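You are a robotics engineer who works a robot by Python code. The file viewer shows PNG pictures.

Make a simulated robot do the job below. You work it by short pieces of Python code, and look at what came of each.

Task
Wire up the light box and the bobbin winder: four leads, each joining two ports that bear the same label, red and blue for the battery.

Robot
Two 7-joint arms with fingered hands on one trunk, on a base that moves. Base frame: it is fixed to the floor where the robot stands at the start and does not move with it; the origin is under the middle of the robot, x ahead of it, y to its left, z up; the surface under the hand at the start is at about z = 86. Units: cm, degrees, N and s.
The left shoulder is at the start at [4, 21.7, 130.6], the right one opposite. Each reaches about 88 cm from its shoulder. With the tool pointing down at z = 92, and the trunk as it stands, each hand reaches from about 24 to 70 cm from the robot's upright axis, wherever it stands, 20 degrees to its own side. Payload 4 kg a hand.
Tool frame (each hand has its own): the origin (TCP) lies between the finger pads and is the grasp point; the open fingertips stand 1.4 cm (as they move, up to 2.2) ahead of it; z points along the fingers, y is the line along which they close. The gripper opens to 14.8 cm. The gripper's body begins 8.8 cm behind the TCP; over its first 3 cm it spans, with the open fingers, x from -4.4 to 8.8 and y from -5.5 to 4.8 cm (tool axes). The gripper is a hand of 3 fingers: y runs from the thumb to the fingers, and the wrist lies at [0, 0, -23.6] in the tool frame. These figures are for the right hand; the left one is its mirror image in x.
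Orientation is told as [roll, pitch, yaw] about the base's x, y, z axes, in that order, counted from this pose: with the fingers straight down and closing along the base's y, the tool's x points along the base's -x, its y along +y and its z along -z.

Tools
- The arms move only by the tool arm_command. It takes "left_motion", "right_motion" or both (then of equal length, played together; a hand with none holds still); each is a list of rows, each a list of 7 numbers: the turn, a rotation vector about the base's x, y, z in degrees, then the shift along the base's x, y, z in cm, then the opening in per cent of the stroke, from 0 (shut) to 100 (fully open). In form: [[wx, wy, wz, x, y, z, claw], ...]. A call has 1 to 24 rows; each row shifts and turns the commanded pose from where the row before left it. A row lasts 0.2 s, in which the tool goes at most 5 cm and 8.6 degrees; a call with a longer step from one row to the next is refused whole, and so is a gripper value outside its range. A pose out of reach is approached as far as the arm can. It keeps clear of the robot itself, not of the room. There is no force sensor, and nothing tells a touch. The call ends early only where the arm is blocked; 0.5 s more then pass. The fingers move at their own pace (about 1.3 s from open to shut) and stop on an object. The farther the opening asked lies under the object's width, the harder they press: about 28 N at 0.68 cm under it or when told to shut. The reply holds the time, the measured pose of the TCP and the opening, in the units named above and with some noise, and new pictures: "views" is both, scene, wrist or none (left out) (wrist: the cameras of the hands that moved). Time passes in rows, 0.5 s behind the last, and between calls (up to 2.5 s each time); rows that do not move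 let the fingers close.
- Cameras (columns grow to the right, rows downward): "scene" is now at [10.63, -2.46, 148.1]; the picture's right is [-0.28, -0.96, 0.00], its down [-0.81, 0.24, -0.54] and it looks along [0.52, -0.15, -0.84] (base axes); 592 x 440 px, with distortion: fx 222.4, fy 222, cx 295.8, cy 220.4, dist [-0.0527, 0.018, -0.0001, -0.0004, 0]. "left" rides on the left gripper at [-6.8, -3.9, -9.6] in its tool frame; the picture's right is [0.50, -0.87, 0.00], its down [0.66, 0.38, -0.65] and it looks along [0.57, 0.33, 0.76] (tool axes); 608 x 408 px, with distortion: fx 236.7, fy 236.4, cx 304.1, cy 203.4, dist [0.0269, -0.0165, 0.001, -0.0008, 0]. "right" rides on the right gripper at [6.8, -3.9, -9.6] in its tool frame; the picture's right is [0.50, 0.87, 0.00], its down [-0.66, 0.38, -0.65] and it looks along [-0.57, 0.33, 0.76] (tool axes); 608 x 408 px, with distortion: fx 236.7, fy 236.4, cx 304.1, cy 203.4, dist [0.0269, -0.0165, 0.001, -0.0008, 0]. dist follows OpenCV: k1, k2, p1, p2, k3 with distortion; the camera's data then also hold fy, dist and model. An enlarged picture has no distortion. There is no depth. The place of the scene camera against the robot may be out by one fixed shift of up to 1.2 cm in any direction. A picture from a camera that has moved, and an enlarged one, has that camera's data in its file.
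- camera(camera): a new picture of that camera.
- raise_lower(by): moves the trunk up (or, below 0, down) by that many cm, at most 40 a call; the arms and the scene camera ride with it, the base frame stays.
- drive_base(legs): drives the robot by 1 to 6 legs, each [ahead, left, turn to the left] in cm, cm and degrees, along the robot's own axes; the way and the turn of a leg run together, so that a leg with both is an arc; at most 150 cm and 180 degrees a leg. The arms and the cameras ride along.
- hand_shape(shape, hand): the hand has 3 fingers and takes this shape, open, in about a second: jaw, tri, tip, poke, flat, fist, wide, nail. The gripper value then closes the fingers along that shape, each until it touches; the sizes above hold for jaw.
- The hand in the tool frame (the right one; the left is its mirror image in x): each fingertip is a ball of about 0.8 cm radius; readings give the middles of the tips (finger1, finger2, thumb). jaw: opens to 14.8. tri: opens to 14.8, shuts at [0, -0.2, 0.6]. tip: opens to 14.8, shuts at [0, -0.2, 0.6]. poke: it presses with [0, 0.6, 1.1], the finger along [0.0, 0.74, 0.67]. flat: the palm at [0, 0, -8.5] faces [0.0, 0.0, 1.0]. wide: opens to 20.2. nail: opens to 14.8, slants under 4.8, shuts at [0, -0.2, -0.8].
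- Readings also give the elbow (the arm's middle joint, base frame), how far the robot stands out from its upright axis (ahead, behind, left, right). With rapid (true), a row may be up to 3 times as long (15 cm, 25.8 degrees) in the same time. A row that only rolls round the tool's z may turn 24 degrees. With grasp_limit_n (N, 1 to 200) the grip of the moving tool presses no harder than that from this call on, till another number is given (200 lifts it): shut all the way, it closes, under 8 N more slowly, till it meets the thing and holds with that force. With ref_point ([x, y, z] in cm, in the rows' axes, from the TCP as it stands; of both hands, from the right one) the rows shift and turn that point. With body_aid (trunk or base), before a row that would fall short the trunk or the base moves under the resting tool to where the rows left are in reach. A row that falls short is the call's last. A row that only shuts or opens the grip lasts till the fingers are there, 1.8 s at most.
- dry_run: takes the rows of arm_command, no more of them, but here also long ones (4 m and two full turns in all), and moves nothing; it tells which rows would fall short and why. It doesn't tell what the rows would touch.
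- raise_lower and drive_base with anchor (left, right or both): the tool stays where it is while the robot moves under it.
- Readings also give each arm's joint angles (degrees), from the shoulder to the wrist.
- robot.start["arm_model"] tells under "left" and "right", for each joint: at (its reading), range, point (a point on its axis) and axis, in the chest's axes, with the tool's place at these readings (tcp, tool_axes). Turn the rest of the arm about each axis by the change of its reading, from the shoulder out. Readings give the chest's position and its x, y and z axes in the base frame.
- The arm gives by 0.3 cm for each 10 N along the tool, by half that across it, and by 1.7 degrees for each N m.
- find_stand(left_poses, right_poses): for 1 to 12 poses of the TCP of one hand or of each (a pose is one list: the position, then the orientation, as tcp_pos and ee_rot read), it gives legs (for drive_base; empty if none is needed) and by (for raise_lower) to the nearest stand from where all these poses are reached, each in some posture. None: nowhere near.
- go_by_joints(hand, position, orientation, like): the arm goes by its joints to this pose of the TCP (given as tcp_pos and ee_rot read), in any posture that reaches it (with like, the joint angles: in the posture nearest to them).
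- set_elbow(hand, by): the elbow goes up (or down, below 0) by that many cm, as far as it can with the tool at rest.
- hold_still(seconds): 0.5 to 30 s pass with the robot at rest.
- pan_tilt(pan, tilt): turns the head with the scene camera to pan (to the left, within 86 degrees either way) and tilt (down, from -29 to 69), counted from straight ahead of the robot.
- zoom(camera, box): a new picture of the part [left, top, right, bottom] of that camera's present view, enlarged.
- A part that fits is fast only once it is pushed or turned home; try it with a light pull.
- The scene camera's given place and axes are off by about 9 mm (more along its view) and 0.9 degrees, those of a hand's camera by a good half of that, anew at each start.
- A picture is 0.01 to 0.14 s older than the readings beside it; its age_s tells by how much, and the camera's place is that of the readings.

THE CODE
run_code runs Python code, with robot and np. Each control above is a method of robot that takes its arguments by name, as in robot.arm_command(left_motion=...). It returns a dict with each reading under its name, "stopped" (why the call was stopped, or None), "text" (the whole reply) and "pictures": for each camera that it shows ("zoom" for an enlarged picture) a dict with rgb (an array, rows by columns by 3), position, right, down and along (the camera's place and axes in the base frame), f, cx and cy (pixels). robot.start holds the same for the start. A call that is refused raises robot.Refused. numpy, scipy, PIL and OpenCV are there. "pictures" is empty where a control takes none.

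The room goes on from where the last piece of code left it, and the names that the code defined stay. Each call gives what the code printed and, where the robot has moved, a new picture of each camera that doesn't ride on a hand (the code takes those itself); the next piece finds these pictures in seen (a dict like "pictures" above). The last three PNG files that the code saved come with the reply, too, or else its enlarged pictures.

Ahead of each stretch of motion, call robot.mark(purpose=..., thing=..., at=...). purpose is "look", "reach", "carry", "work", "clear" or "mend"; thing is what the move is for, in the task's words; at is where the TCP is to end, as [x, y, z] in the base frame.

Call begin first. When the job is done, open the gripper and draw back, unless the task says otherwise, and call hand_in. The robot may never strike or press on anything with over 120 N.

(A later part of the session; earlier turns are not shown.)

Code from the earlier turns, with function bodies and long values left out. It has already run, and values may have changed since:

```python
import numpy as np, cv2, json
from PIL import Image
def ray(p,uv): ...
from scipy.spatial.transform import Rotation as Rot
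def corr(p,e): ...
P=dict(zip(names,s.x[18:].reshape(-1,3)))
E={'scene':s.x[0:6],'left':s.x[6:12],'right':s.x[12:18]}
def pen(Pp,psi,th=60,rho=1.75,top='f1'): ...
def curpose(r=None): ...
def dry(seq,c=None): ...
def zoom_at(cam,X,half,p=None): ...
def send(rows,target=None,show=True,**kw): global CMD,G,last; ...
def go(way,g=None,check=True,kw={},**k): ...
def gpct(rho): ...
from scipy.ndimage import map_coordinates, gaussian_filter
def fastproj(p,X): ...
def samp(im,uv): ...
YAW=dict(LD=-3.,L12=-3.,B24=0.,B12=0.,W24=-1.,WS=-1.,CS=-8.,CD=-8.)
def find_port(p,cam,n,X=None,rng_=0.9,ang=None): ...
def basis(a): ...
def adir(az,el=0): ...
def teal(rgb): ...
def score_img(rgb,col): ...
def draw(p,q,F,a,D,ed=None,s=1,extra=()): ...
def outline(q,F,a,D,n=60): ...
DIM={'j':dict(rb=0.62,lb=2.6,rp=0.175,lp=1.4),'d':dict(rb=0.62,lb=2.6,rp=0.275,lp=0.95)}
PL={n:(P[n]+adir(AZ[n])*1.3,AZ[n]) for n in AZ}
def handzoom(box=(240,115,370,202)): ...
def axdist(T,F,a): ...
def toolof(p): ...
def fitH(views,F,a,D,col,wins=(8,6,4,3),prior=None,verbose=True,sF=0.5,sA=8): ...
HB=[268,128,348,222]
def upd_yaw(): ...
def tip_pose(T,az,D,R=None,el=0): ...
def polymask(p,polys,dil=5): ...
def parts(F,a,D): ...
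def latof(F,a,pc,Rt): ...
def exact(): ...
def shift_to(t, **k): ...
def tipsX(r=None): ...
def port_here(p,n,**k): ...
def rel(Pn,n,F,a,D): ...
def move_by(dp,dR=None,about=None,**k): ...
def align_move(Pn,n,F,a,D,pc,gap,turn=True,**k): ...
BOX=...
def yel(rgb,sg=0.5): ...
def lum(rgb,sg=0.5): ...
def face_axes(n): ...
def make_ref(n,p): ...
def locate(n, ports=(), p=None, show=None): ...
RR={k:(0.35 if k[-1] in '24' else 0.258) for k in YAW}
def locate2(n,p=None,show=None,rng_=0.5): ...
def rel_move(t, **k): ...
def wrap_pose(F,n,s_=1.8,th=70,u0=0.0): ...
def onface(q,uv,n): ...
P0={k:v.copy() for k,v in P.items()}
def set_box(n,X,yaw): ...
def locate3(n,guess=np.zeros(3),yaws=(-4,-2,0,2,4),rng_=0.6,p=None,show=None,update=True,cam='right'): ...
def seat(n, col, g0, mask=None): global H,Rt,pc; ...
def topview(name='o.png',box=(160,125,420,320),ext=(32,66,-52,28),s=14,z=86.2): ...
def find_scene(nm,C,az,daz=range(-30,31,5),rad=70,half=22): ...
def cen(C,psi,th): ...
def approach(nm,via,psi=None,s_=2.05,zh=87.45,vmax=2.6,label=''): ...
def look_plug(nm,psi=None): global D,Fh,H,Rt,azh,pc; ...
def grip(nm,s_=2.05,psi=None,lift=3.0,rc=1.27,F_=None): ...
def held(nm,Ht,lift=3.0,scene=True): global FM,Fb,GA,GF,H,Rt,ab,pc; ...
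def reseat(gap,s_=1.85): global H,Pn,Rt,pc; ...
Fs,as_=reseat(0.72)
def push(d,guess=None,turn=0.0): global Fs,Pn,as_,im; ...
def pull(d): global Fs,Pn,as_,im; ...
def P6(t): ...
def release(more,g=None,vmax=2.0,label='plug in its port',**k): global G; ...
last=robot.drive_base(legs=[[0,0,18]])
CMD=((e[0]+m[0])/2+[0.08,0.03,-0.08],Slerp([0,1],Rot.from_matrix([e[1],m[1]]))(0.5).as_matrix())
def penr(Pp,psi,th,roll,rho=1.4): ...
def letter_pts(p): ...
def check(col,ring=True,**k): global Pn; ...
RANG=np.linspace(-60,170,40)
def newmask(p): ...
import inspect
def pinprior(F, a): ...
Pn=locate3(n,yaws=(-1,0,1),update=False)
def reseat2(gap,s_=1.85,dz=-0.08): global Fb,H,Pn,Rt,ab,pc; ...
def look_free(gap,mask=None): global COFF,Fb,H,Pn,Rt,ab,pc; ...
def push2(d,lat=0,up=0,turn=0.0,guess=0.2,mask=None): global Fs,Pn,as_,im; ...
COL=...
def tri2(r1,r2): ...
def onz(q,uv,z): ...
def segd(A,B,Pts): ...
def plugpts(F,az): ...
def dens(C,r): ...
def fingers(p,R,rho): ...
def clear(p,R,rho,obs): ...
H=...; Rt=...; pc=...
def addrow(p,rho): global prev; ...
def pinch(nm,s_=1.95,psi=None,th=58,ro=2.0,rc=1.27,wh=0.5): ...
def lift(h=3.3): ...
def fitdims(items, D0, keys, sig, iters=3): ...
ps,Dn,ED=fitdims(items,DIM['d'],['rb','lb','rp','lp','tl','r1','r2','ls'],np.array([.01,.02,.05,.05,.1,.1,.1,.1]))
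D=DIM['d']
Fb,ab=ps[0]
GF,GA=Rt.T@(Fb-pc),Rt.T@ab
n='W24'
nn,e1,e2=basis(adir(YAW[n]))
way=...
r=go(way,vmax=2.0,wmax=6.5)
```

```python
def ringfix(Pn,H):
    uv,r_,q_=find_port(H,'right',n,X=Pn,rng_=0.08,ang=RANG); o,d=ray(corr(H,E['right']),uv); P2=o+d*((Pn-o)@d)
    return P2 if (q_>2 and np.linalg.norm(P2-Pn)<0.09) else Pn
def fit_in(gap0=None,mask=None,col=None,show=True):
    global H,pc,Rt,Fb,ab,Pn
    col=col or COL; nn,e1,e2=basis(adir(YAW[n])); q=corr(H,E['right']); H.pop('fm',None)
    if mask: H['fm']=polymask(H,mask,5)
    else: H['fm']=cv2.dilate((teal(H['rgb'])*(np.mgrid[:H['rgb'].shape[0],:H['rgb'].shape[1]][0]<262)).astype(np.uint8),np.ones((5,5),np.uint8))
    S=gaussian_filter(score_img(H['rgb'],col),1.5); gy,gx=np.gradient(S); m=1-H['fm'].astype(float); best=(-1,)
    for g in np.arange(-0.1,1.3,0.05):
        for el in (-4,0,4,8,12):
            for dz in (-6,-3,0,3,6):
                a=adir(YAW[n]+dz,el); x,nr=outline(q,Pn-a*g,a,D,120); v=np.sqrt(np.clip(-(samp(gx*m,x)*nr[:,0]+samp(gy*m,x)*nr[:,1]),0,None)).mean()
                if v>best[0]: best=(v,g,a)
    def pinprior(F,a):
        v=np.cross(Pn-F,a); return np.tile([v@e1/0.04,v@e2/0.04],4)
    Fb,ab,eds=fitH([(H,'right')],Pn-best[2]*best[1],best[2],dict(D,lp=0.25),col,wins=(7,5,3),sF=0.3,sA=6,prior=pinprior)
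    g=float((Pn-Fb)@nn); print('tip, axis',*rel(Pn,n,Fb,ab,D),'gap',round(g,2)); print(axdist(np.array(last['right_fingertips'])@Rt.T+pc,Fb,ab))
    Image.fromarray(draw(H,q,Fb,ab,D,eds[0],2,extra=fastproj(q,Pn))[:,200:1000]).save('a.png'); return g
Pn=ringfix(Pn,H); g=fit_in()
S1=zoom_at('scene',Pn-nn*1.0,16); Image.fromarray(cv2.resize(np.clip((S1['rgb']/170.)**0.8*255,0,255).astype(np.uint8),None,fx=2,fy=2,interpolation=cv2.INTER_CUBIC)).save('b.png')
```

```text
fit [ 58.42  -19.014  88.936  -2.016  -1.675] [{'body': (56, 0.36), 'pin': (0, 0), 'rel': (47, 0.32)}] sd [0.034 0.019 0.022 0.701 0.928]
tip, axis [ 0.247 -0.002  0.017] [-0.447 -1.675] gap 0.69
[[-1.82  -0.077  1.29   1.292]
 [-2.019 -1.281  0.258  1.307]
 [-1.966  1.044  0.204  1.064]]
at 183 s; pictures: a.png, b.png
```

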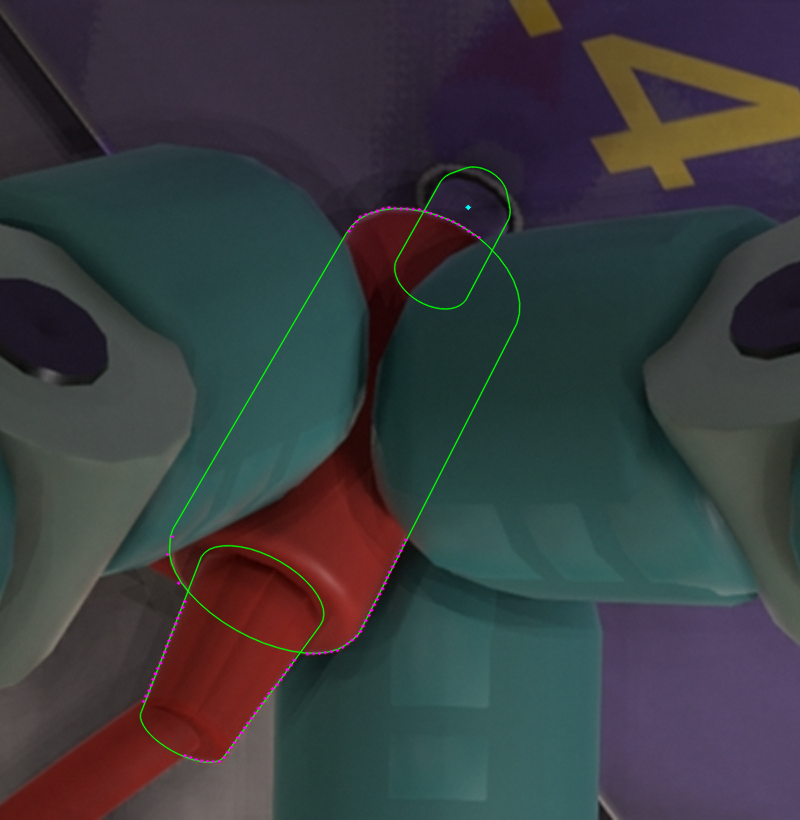

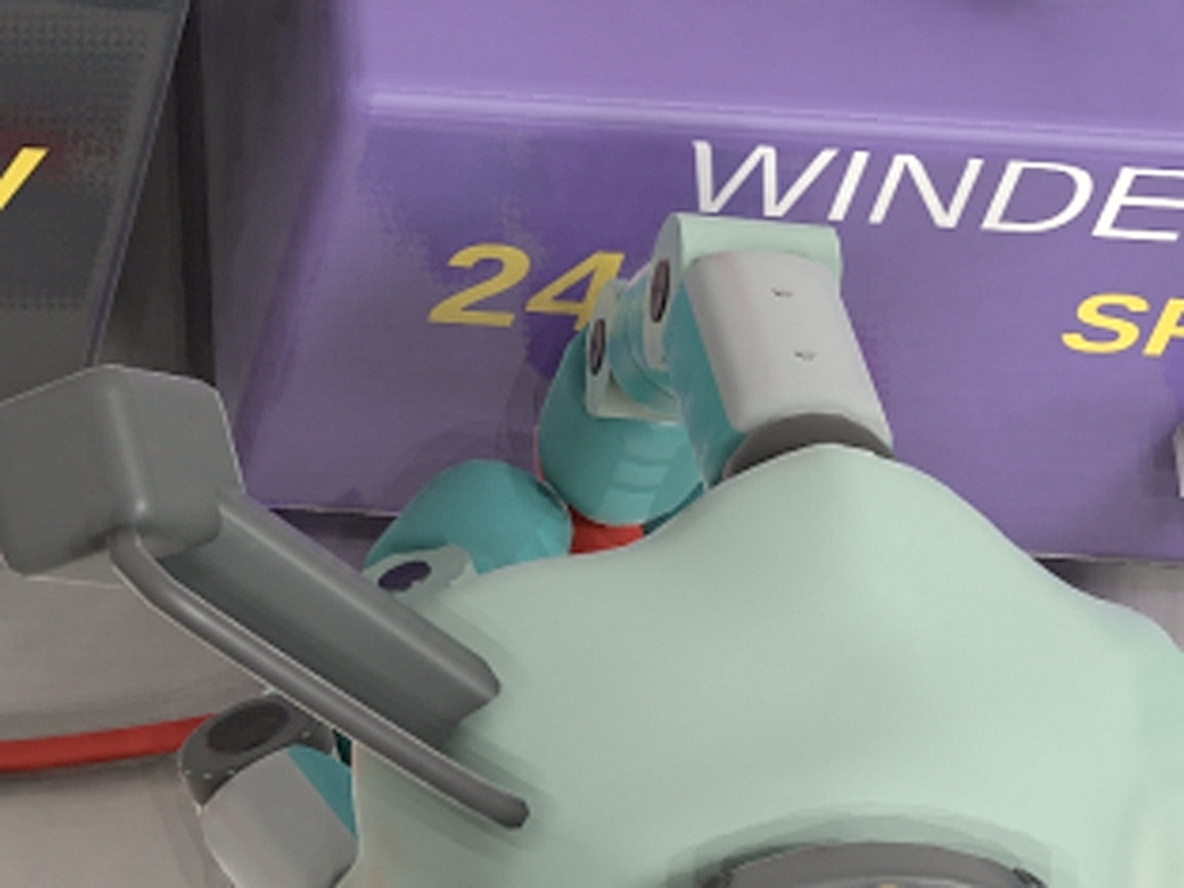

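```python
move_by(nn*0.25,vmax=0.25,nmin=2)
Pn=locate3(n,yaws=(-1,0,1),update=False); H=handzoom(HB); pc,Rt=toolof(H); Pn=ringfix(Pn,H); g=fit_in()
```

```text
t 184.1 stopped None pos [ 56.34 -18.83  90.07] rot [42.0, 49.6, -134.0] w 1.21 tips [[0.41, 0.27, 0.18], [-1.09, 0.81, 0.5], [0.01, -1.24, 0.5]] q [-3.8, 37.1, -24.1, 119.4, -0.5, -78.0, 149.1]
   err [-0.514  0.064 -0.055] [0.106 0.087 0.254]
locate W24 [ 59.227 -19.048  88.824] yaw -2.09 pts 310 med 0.008
fit [ 58.67  -19.033  88.851  -1.643  -1.44 ] [{'body': (50, 0.5), 'pin': (0, 0), 'rel': (47, 0.45)}] sd [0.034 0.019 0.021 0.746 1.003]
tip, axis [ 0.382 -0.002  0.003] [-0.075 -1.44 ] gap 0.56
[[-1.82  -0.035  1.406  1.407]
 [-2.063 -1.238  0.34   1.283]
 [-1.994  1.087  0.287  1.125]]
at 184 s; pictures: scene, a.png
```

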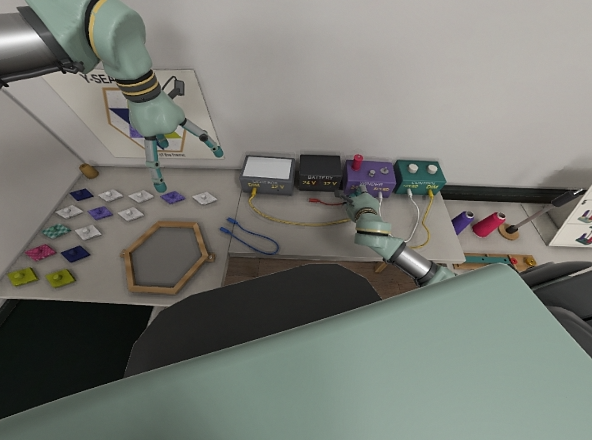

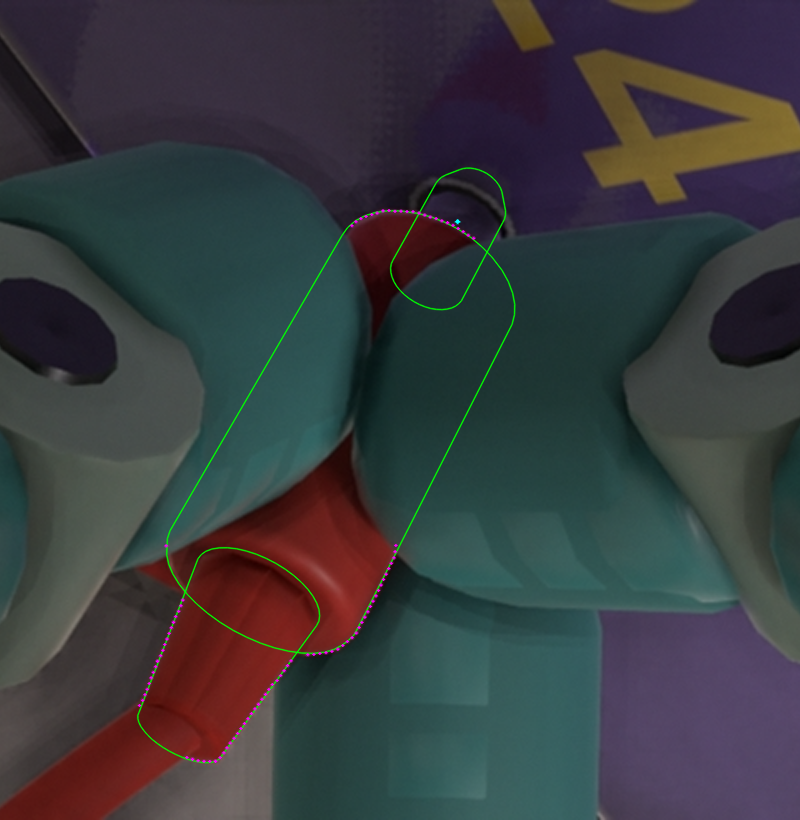

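```python
move_by(nn*0.45-e2*0.08,vmax=0.25,nmin=2)
Pn=locate3(n,yaws=(-1,0,1),update=False); H=handzoom(HB); pc,Rt=toolof(H); g=fit_in()
```

```text
t 185.0 stopped None pos [ 57.02 -18.81  90.1 ] rot [42.2, 49.6, -134.0] w 1.21 tips [[0.43, 0.21, 0.14], [-1.02, 0.72, 0.46], [0.04, -1.16, 0.6]] q [-3.0, 37.0, -24.0, 118.7, -0.1, -77.8, 148.6]
   err [-0.283  0.097  0.055] [ 0.016 -0.006  0.102]
locate W24 [ 59.126 -18.947  88.737] yaw -2.16 pts 213 med 0.01
fit [ 58.741 -18.957  88.674   2.806   7.105] [{'body': (28, 0.73), 'pin': (0, 0), 'rel': (39, 0.29)}] sd [0.023 0.016 0.018 1.405 1.958]
tip, axis [0.546 0.05  0.053] [4.336 7.086] gap 0.38
[[-1.214  0.16   1.83   1.837]
 [-1.681 -0.97   0.845  1.286]
 [-1.32   1.159  0.72   1.364]]
at 185 s; pictures: scene, a.png
```

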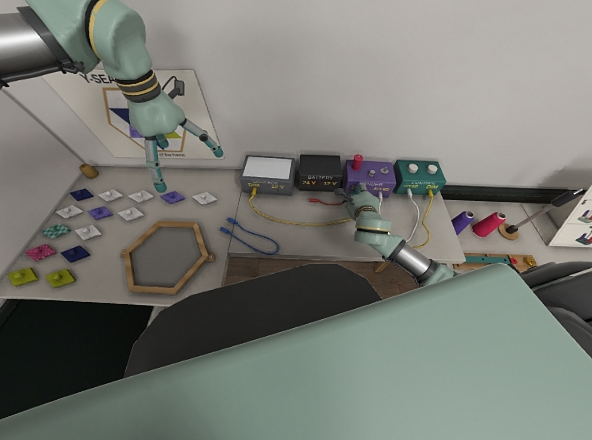

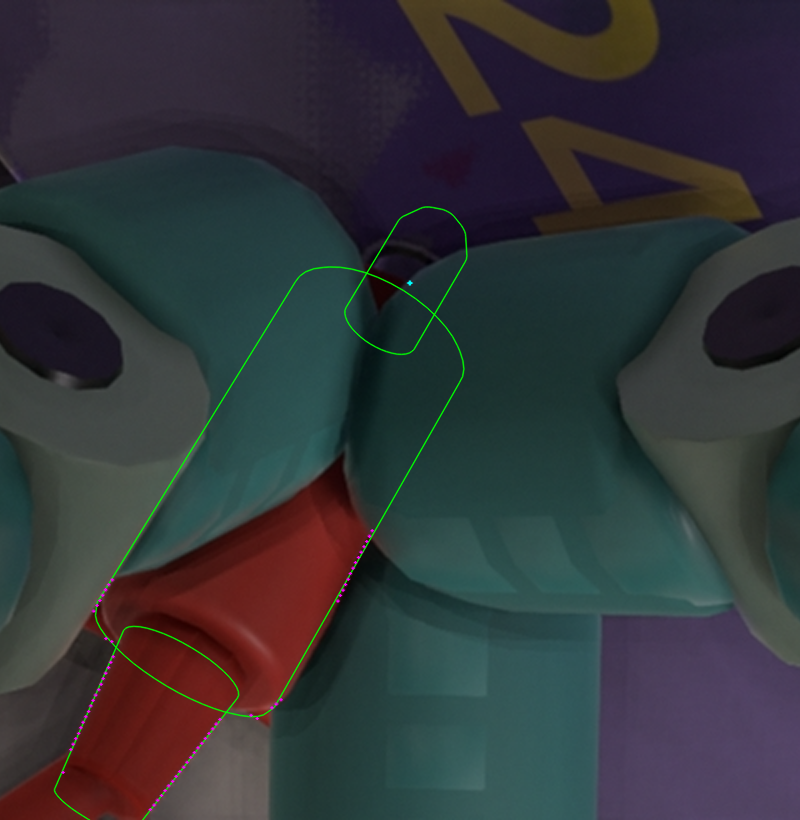

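```python
reseat2(0.5,dz=-0.1)
```

```text
t 187.6 stopped None pos [ 56.09 -18.91  88.88] rot [54.3, 54.3, -121.9] w 2.26 tips [[1.72, 0.97, 0.63], [-1.74, 0.95, 0.58], [-0.01, -2.05, 0.66]] q [-9.7, 32.7, -21.1, 114.1, -21.5, -61.8, 149.1]
   err [-0.165 -0.081 -0.029] [-0.252 -0.084  0.024]
locate W24 [ 59.075 -19.06   88.879] yaw -2.0 pts 319 med 0.009
fit [ 58.648 -19.054  88.873  -1.44    2.827] [{'body': (138, 0.22), 'pin': (0, 0), 'rel': (13, 0.85)}] sd [0.023 0.011 0.012 0.492 0.437]
tip, axis [ 0.511 -0.004  0.04 ] [0.128 2.826] gap 0.43
centre of tips to plug [-2.054  0.016 -0.126] to port axis [-2.473  0.005 -0.233]
at 188 s; pictures: scene, a.png
```

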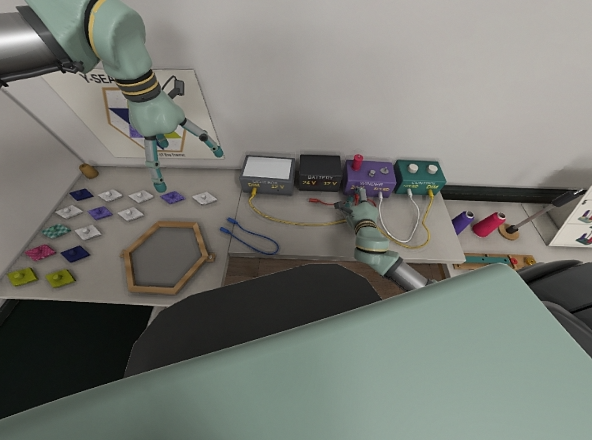

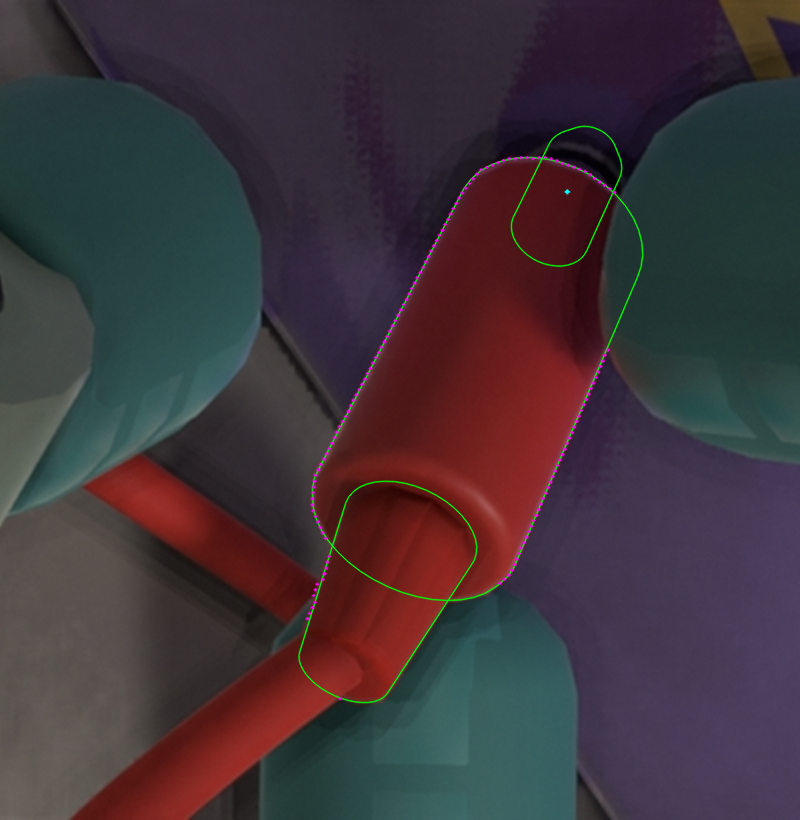

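```python
def wrap_close(s_=1.8):
    nn,e1,e2=basis(adir(YAW[n])); c=pc+Rt@[0,0,.6]; o=axdist(c[None],Pn,nn)[0,:3]; gap=(Pn-Fb)@nn
    dp=nn*(-(gap+s_)-o[0])-e1*o[1]*0.8-e2*(o[2]*0.8); print('shift',dp)
    t=(CMD[0]+dp,CMD[1]); send([[0,0,0,*[float(v) for v in dp],gpct(1.75)],[0,0,0,0,0,0,0.]],t,grasp_limit_n=15); return gap
gap=wrap_close(); push2(gap+0.5,guess=0.05)
```

```text
shift [ 0.245 -0.011  0.186]
t 188.8 stopped None pos [ 56.46 -18.83  89.14] rot [54.3, 54.3, -122.0] w 1.18 tips [[1.22, 0.64, 0.54], [-1.03, 0.55, 0.48], [-0.04, -0.99, 0.51]] q [-9.2, 32.8, -20.9, 114.1, -20.7, -61.9, 148.7]
   err [-0.04   0.01   0.044] [-0.252 -0.084 -0.076]
t 190.1 stopped None pos [ 57.05 -18.79  89.17] rot [54.3, 54.4, -121.9] w 1.2 tips [[1.11, 0.64, 0.41], [-1.1, 0.47, 0.32], [0.04, -0.94, 0.46]] q [-8.3, 32.8, -20.9, 113.1, -20.2, -61.3, 148.3]
   err [-0.378  0.075  0.074] [-0.167 -0.137  0.024]
locate W24 [ 59.565 -18.869  88.886] yaw -3.51 pts 325 med 0.009
gap 0.43 off [-0.08  0.09] axis [2.4 4.4] edges 42
lag [ 0.38 -0.07 -0.07] hand yaw -1.7 box moved [0.51 0.03 0.  ]
at 190 s; pictures: scene, a.png
```

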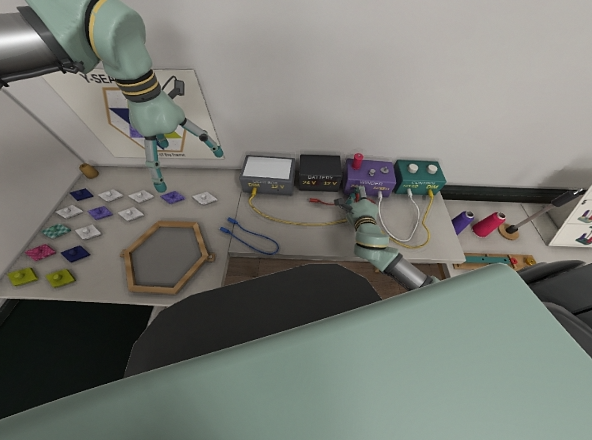

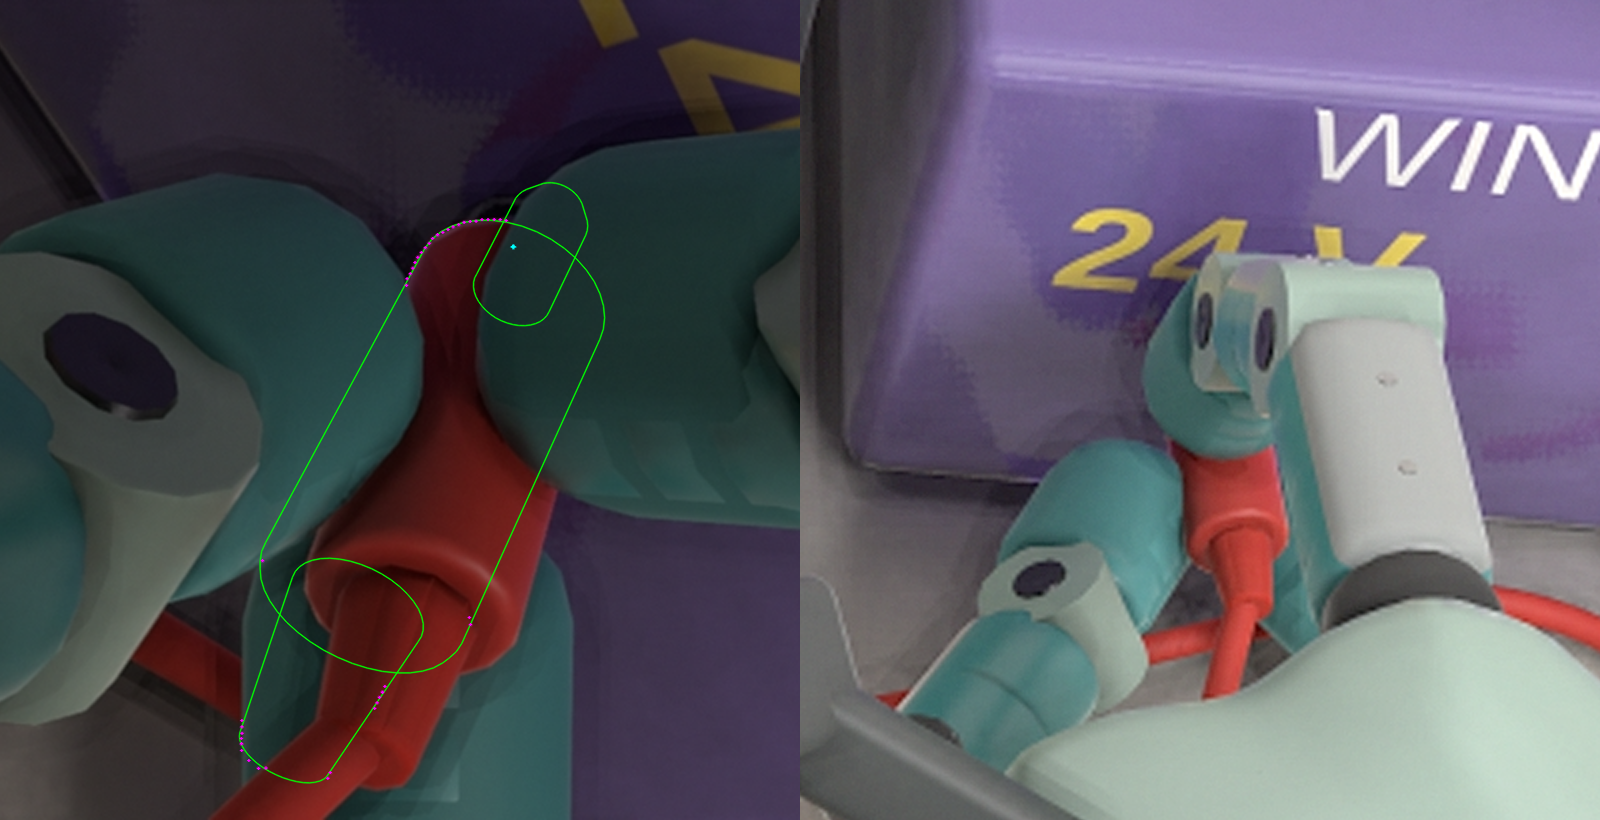

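```python
src=inspect.getsource(fit_in).replace("for el in (-4,0,4,8,12)","for el in (-15,-12,-9,-6,-3,0,3,6,9,12)").replace("for dz in (-6,-3,0,3,6)","for dz in (-9,-6,-3,0,3,6,9)")
exec(src)
Pn=locate3(n,yaws=(-1,0,1),update=True); H=handzoom(HB); pc,Rt=toolof(H); g=fit_in()
print(axdist((pc+Rt@[0,0,.6])[None],Pn,adir(YAW[n])),last['right_fingertips'])
```

```text
locate W24 [ 59.563 -18.868  88.887] yaw -3.5 pts 324 med 0.008
fit [ 59.094 -18.885  88.939   0.741  -3.99 ] [{'body': (72, 0.45), 'pin': (0, 0), 'rel': (31, 0.66)}] sd [0.022 0.012 0.015 0.363 0.327]
tip, axis [ 0.469  0.023 -0.013] [ 4.223 -3.987] gap 0.47
[[-1.357  0.093  1.152  1.156]
 [-2.035 -0.839 -0.743  1.121]
 [-1.747  0.942 -0.512  1.072]]
[[-2.003 -0.062  0.027  0.067]] [[1.11, 0.64, 0.41], [-1.1, 0.47, 0.32], [0.04, -0.94, 0.46]]
at 190 s; pictures: a.png
```

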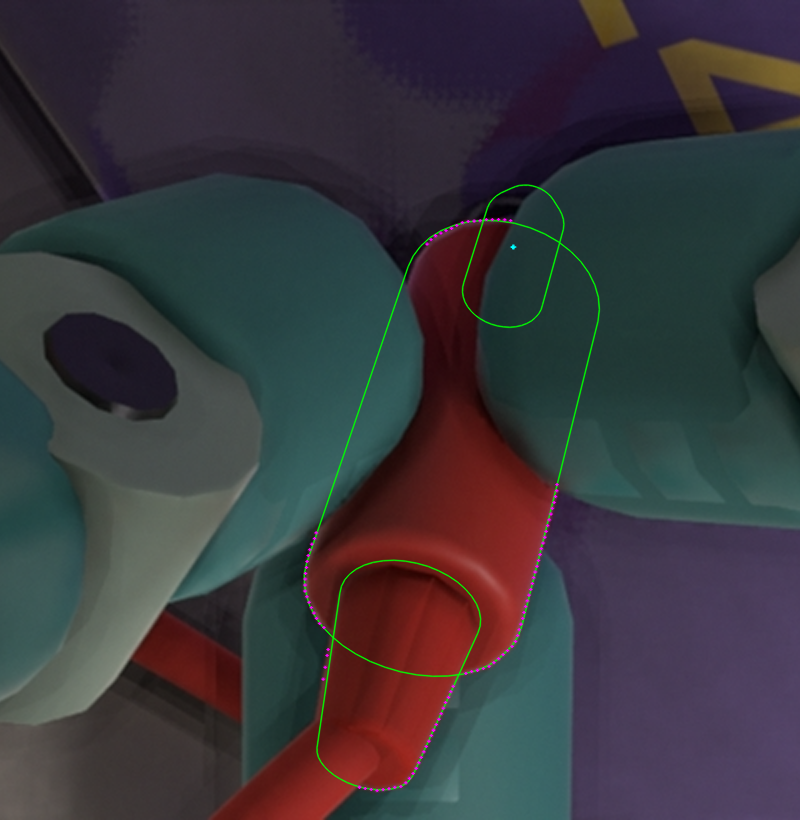

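```python
def push3(d,lat=0,up=0,turn=0.0,guess=0.1,mask=None):
    global Pn,H,pc,Rt,Fs,as_
    nn,e1,e2=basis(adir(YAW[n]))
    dR=Rot.from_rotvec([0,0,np.radians(turn)]).as_matrix() if turn else None
    move_by(nn*d+e1*lat+e2*up,dR,about=(Rt@[0,0,.6]) if turn else None,vmax=0.3,wmax=2,nmin=2)
    Pn=locate3(n,guess=nn*guess,yaws=(-3,-1.5,0,1.5,3),rng_=0.7); H=handzoom(HB); pc,Rt=toolof(H); g=fit_in(mask=mask); Fs,as_=Fb,ab; nn=adir(YAW[n])
    print('lag',np.round(axdist(CMD[0][None],curpose()[0],nn)[0,:3],2),'hand yaw',round(np.degrees(np.arctan2(Rt[1,2],Rt[0,2])),1),'box moved',np.round(P[n]-P0[n],2),'centre',axdist((pc+Rt@[0,0,.6])[None],Pn,nn)[0,:3])
    return g
g=push3(0.1,lat=0.15,up=-0.25,turn=-2.0)
```

```text
t 190.9 stopped None pos [ 57.07 -18.62  89.07] rot [54.7, 54.6, -123.3] w 1.19 tips [[1.11, 0.64, 0.41], [-1.1, 0.47, 0.32], [0.04, -0.94, 0.46]] q [-7.8, 30.9, -20.6, 112.5, -21.1, -62.8, 148.4]
   err [-0.468  0.082  0.224] [-0.133 -0.436  0.298]
locate W24 [ 59.68  -18.988  88.933] yaw -3.81 pts 316 med 0.008
fit [ 59.244 -18.985  89.     -2.03   -1.288] [{'body': (78, 0.28), 'pin': (0, 0), 'rel': (40, 0.8)}] sd [0.018 0.012 0.015 0.307 0.347]
tip, axis [0.504 0.003 0.046] [ 1.781 -1.288] gap 0.44
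[[-1.311  0.12   1.129  1.136]
 [-2.052 -0.824 -0.737  1.105]
 [-1.784  0.961 -0.518  1.092]]
lag [ 0.47 -0.05 -0.22] hand yaw -3.6 box moved [ 0.62 -0.09  0.  ] centre [-1.977  0.047 -0.044]
at 191 s; pictures: scene, a.png
```

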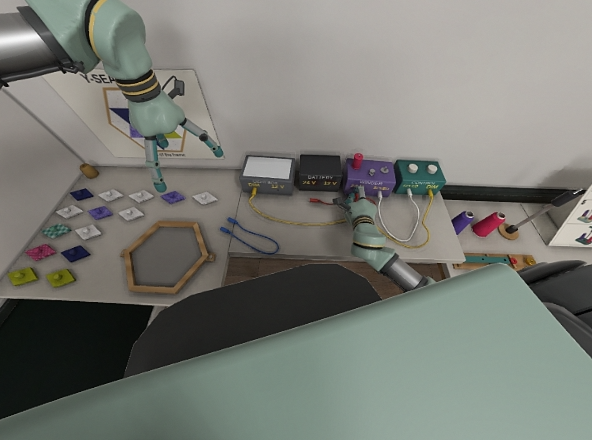

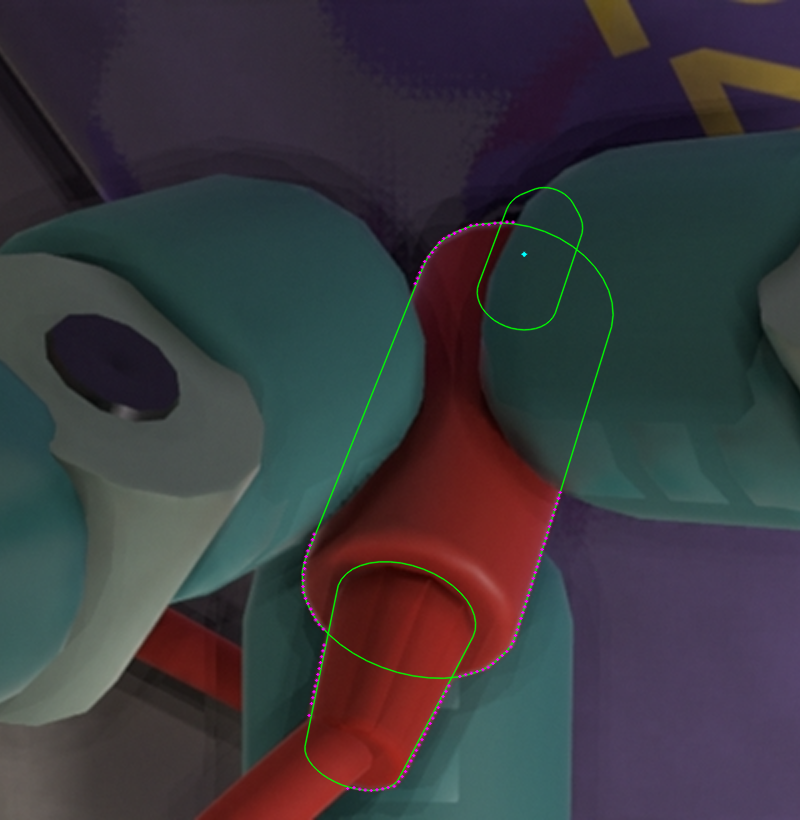

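```python
g=push3(0.55,lat=0.06,up=-0.05,turn=-1.0,guess=0.2)
```

```text
t 191.6 stopped None pos [ 57.72 -18.52  89.03] rot [54.7, 54.4, -124.4] w 1.19 tips [[1.11, 0.64, 0.41], [-1.1, 0.47, 0.32], [0.04, -0.94, 0.46]] q [-6.7, 29.9, -20.4, 111.5, -20.9, -63.5, 148.0]
   err [-0.371  0.149  0.234] [-0.306 -0.32   0.199]
locate W24 [ 60.102 -18.906  88.896] yaw -5.27 pts 311 med 0.009
fit [ 59.707 -18.906  88.928  -3.325  -1.358] [{'body': (78, 0.37), 'pin': (0, 0), 'rel': (35, 0.64)}] sd [0.026 0.016 0.013 0.394 0.42 ]
tip, axis [ 0.546 -0.005  0.009] [ 1.946 -1.358] gap 0.39
[[-1.298  0.11   1.124  1.13 ]
 [-2.032 -0.842 -0.74   1.121]
 [-1.776  0.945 -0.525  1.081]]
lag [ 0.38 -0.11 -0.23] hand yaw -4.5 box moved [ 1.04 -0.01  0.  ] centre [-1.921  0.019 -0.084]
at 192 s; pictures: scene, a.png
```

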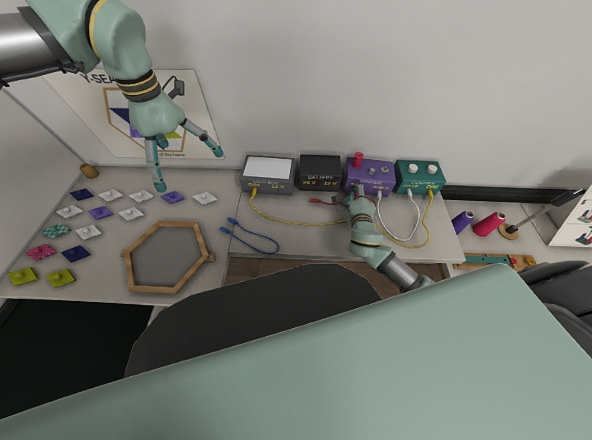

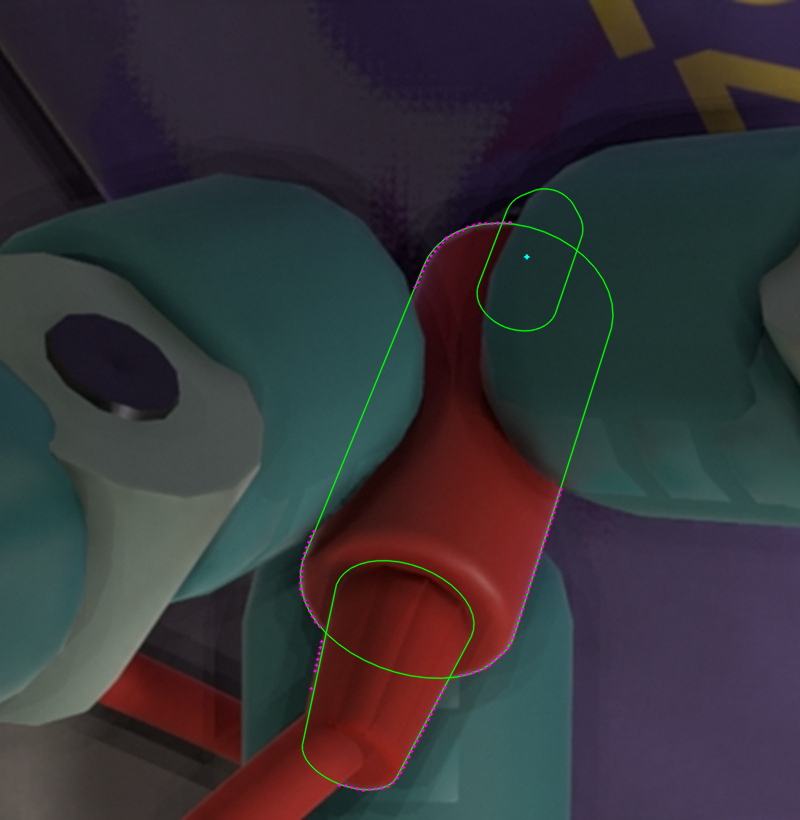

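```python
Z=robot.zoom(camera='scene',box=[290,130,460,256])['pictures']['zoom']; qz=corr(Z,E['scene'])
Image.fromarray(cv2.resize(np.clip((Z['rgb']/170.)**0.8*255,0,255).astype(np.uint8),None,fx=2.4,fy=2.4,interpolation=cv2.INTER_CUBIC)).save('a.png')
print(BOX)
```

```text
{'LD': ('LD', 'L12'), 'L12': ('LD', 'L12'), 'B24': ('B24', 'B12'), 'B12': ('B24', 'B12'), 'W24': ('W24', 'WS'), 'WS': ('W24', 'WS'), 'CS': ('CS', 'CD'), 'CD': ('CS', 'CD')}
at 192 s; pictures: a.png
```

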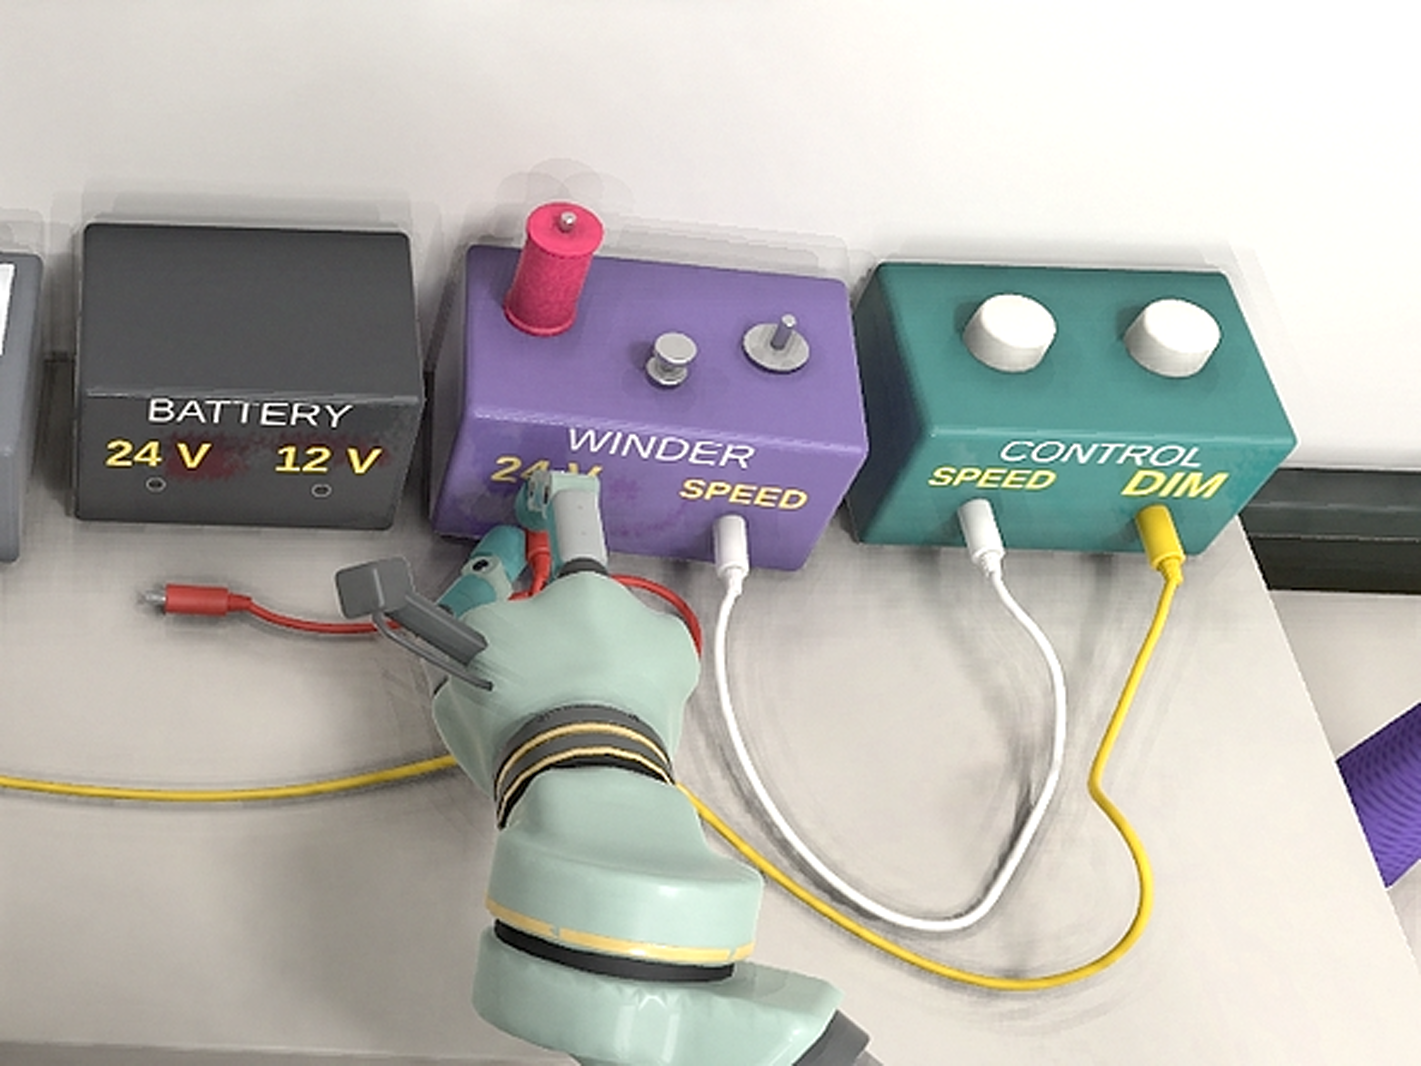

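```python
g=push3(0.6,lat=0.05,up=-0.03,turn=-1.0,guess=0.1)
```

```text
t 192.7 stopped None pos [ 58.33 -18.55  88.98] rot [55.1, 54.6, -124.9] w 1.19 tips [[1.11, 0.64, 0.41], [-1.1, 0.47, 0.32], [0.04, -0.94, 0.46]] q [-5.7, 29.0, -20.2, 110.5, -21.2, -63.8, 147.9]
   err [-0.364  0.115  0.214] [-0.282 -0.62   0.372]
locate W24 [ 60.367 -18.92   88.939] yaw -6.0 pts 280 med 0.008
fit [ 60.322 -18.934  88.966  -4.619  -1.485] [{'body': (78, 0.38), 'pin': (0, 0), 'rel': (38, 0.72)}] sd [0.024 0.016 0.012 0.373 0.386]
tip, axis [0.897 0.004 0.002] [ 1.377 -1.485] gap 0.04
[[-1.309  0.129  1.131  1.138]
 [-2.023 -0.83  -0.738  1.111]
 [-1.78   0.96  -0.522  1.092]]
lag [ 0.37 -0.08 -0.21] hand yaw -5.4 box moved [ 1.31 -0.02  0.  ] centre [-1.572  0.069 -0.08 ]
at 193 s; pictures: scene, a.png
```

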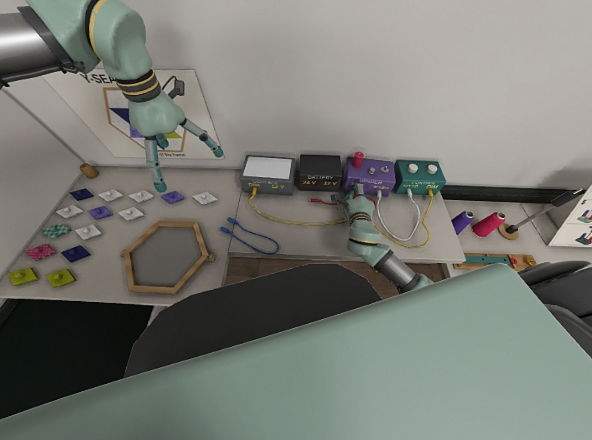

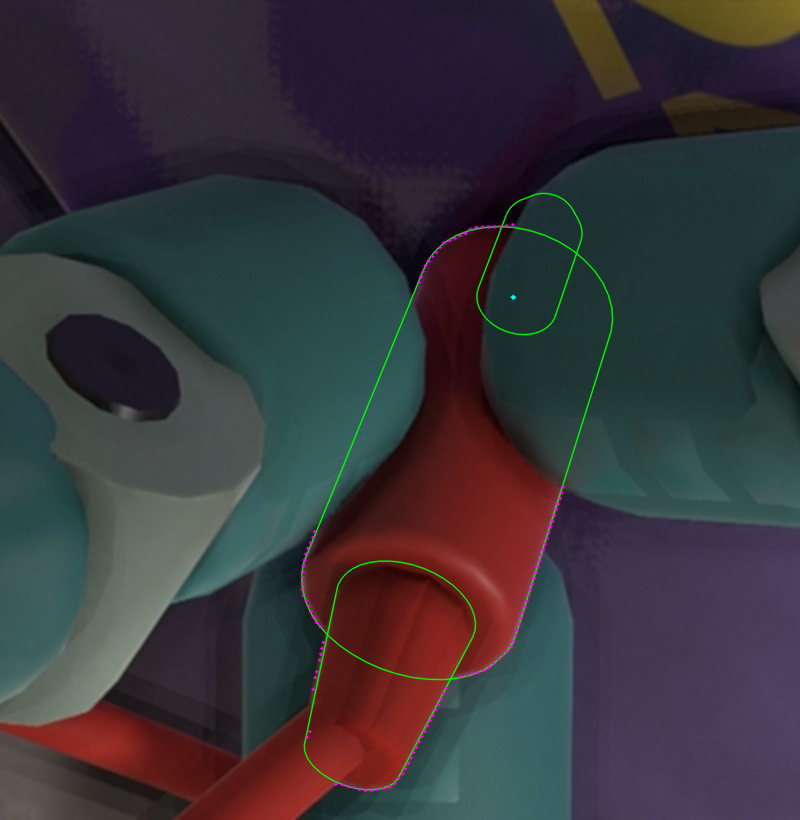

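```python
def confirm(extra=0.2):
    g=push3(extra,guess=0.0); Image.open('a.png').save('b.png')
    nn=adir(YAW[n]); lag=float((CMD[0]-curpose()[0])@nn)
    if g<0.12:
        robot.mark(purpose='work',thing='light pull on the plug',at=[float(v) for v in CMD[0]-nn*(lag+0.2)])
        return push3(-(lag+0.2),guess=0.0)
confirm()
```

```text
t 193.2 stopped None pos [ 58.35 -18.56  88.98] rot [55.0, 54.5, -124.9] w 1.19 tips [[1.11, 0.64, 0.41], [-1.1, 0.47, 0.32], [0.04, -0.94, 0.46]] q [-5.6, 29.0, -20.1, 110.3, -21.1, -63.7, 147.8]
   err [-0.543  0.125  0.214] [-0.33  -0.516  0.454]
locate W24 [ 60.329 -18.946  88.946] yaw -6.01 pts 277 med 0.008
fit [ 60.322 -18.956  88.978  -5.566  -1.57 ] [{'body': (77, 0.32), 'pin': (0, 0), 'rel': (35, 0.76)}] sd [0.023 0.015 0.012 0.367 0.388]
tip, axis [ 0.933 -0.004  0.006] [ 0.443 -1.569] gap 0.01
[[-1.289  0.124  1.129  1.136]
 [-1.985 -0.846 -0.741  1.124]
 [-1.771  0.947 -0.524  1.083]]
lag [ 0.55 -0.07 -0.21] hand yaw -5.5 box moved [ 1.27 -0.05  0.  ] centre [-1.512  0.094 -0.075]
t 194.3 stopped None pos [ 58.28 -18.58  88.93] rot [55.1, 54.5, -124.8] w 1.19 tips [[1.12, 0.6, 0.44], [-1.1, 0.47, 0.32], [0.01, -0.95, 0.47]] q [-6.1, 28.8, -19.9, 110.7, -21.6, -63.6, 147.8]
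   err [0.136 0.027 0.164] [-0.363 -0.563  0.473]
locate W24 [ 60.318 -18.951  88.933] yaw -6.01 pts 279 med 0.007
fit [ 60.305 -18.954  88.958  -5.453  -0.952] [{'body': (77, 0.34), 'pin': (0, 0), 'rel': (36, 0.85)}] sd [0.02  0.013 0.014 0.337 0.331]
tip, axis [0.927 0.004 0.01 ] [ 0.559 -0.952] gap 0.01
[[-1.304  0.133  1.088  1.096]
 [-2.044 -0.874 -0.755  1.155]
 [-1.825  0.912 -0.573  1.077]]
lag [-0.13 -0.04 -0.16] hand yaw -5.5 box moved [ 1.26 -0.05  0.  ] centre [-1.569  0.066 -0.116]
at 194 s; pictures: scene, b.png, a.png
```

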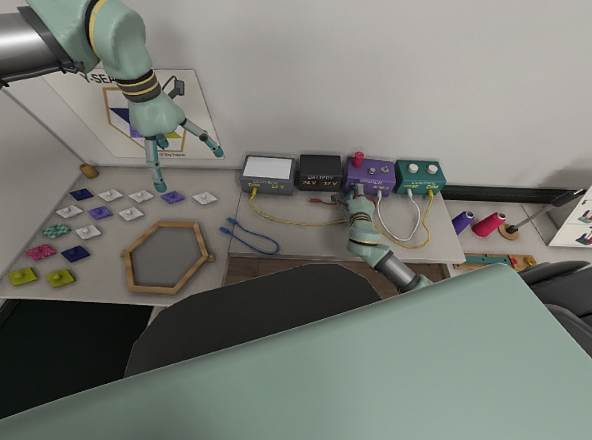

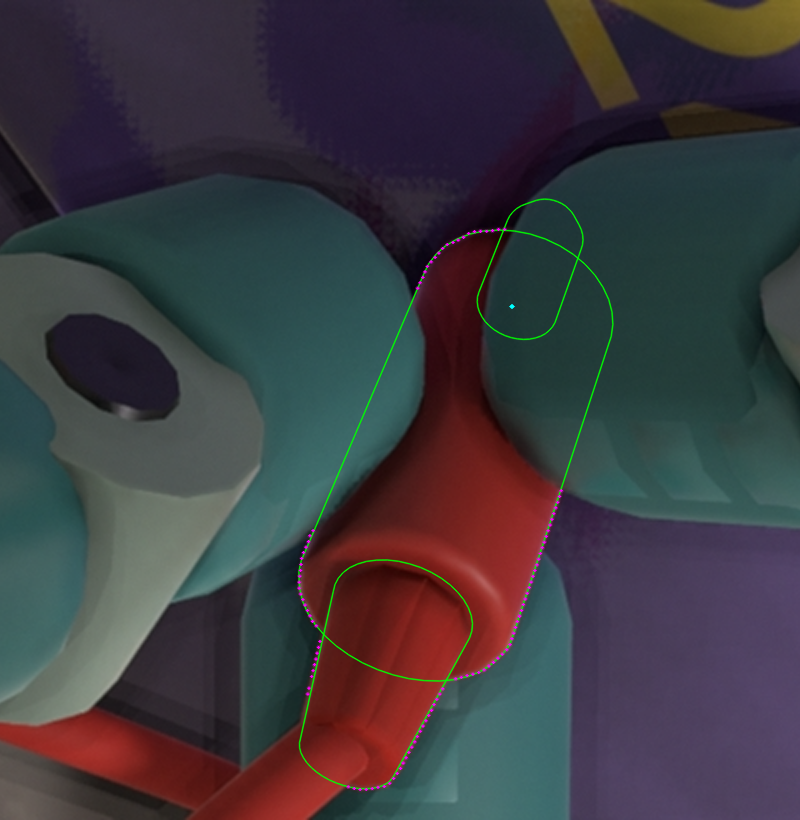

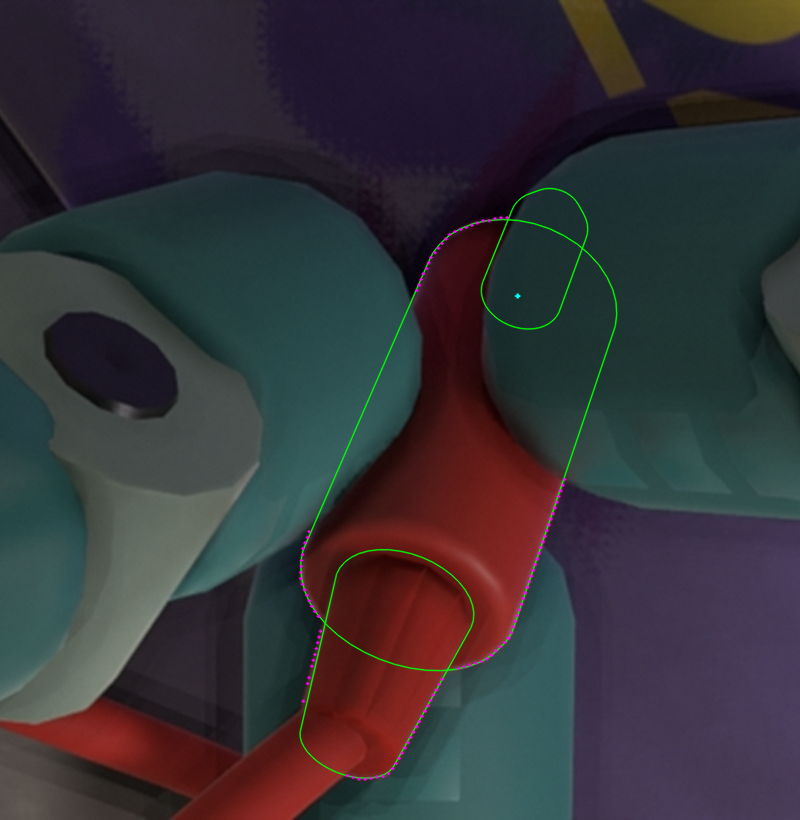

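```python
i1=find_scene('r1',[56.3,-4.5],90,daz=range(-15,16,5),rad=45,half=20); Image.fromarray(i1).save('a.png')
F,az=PL['r1']; Pq=F-1.85*adir(az)
for psi in (80,75,72,68):
    for rho in (2.05,2.2):
        p_,R_=pen([Pq[0],Pq[1],86.75],psi,57,rho=rho); J=fingers(p_,R_,rho)['f2']; print(psi,rho,[round(60.45-j[0]-r_,2) for j,r_ in zip(J,(0.8,0.95,1.15,1.4))])
nn=adir(YAW[n]); c=CMD[0]+CMD[1]@[0,0,.6]
seq=[cen(c-nn*1.5+[0,0,1.2],YAW[n],66),cen(c-nn*4+[0,0,4.5],YAW[n]+3,60),cen([53.5,-12,94.5],35,57),pen([Pq[0],Pq[1],89.6],72,57,rho=2.2),pen([Pq[0],Pq[1],86.6],72,57,rho=2.2),cen([55,-4,91],35,60),cen([56,-2.75,90],0,62),cen([58.8,-2.75,88.95],0,70)]
print(dry(seq,CMD))
```

```text
r1 [56.286 -3.718 86.55 ] 90.0 53 0.54
80 2.05 [np.float64(1.62), np.float64(0.54), np.float64(-0.51), np.float64(1.24)]
80 2.2 [np.float64(1.49), np.float64(0.42), np.float64(-0.62), np.float64(1.23)]
75 2.05 [np.float64(1.65), np.float64(0.76), np.float64(-0.03), np.float64(2.05)]
75 2.2 [np.float64(1.52), np.float64(0.63), np.float64(-0.13), np.float64(2.04)]
72 2.05 [np.float64(1.68), np.float64(0.89), np.float64(0.27), np.float64(2.55)]
72 2.2 [np.float64(1.55), np.float64(0.77), np.float64(0.17), np.float64(2.53)]
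68 2.05 [np.float64(1.72), np.float64(1.09), np.float64(0.68), np.float64(3.2)]
68 2.2 [np.float64(1.6), np.float64(0.96), np.float64(0.58), np.float64(3.19)]
every row is in reach
right fingertips at the last pose, as now bent (base frame): [[59.0, -2.7, 90.2], [58.3, -3.8, 88.3], [58.5, -1.9, 88.5]]
at 194 s; pictures: scene, a.png
```

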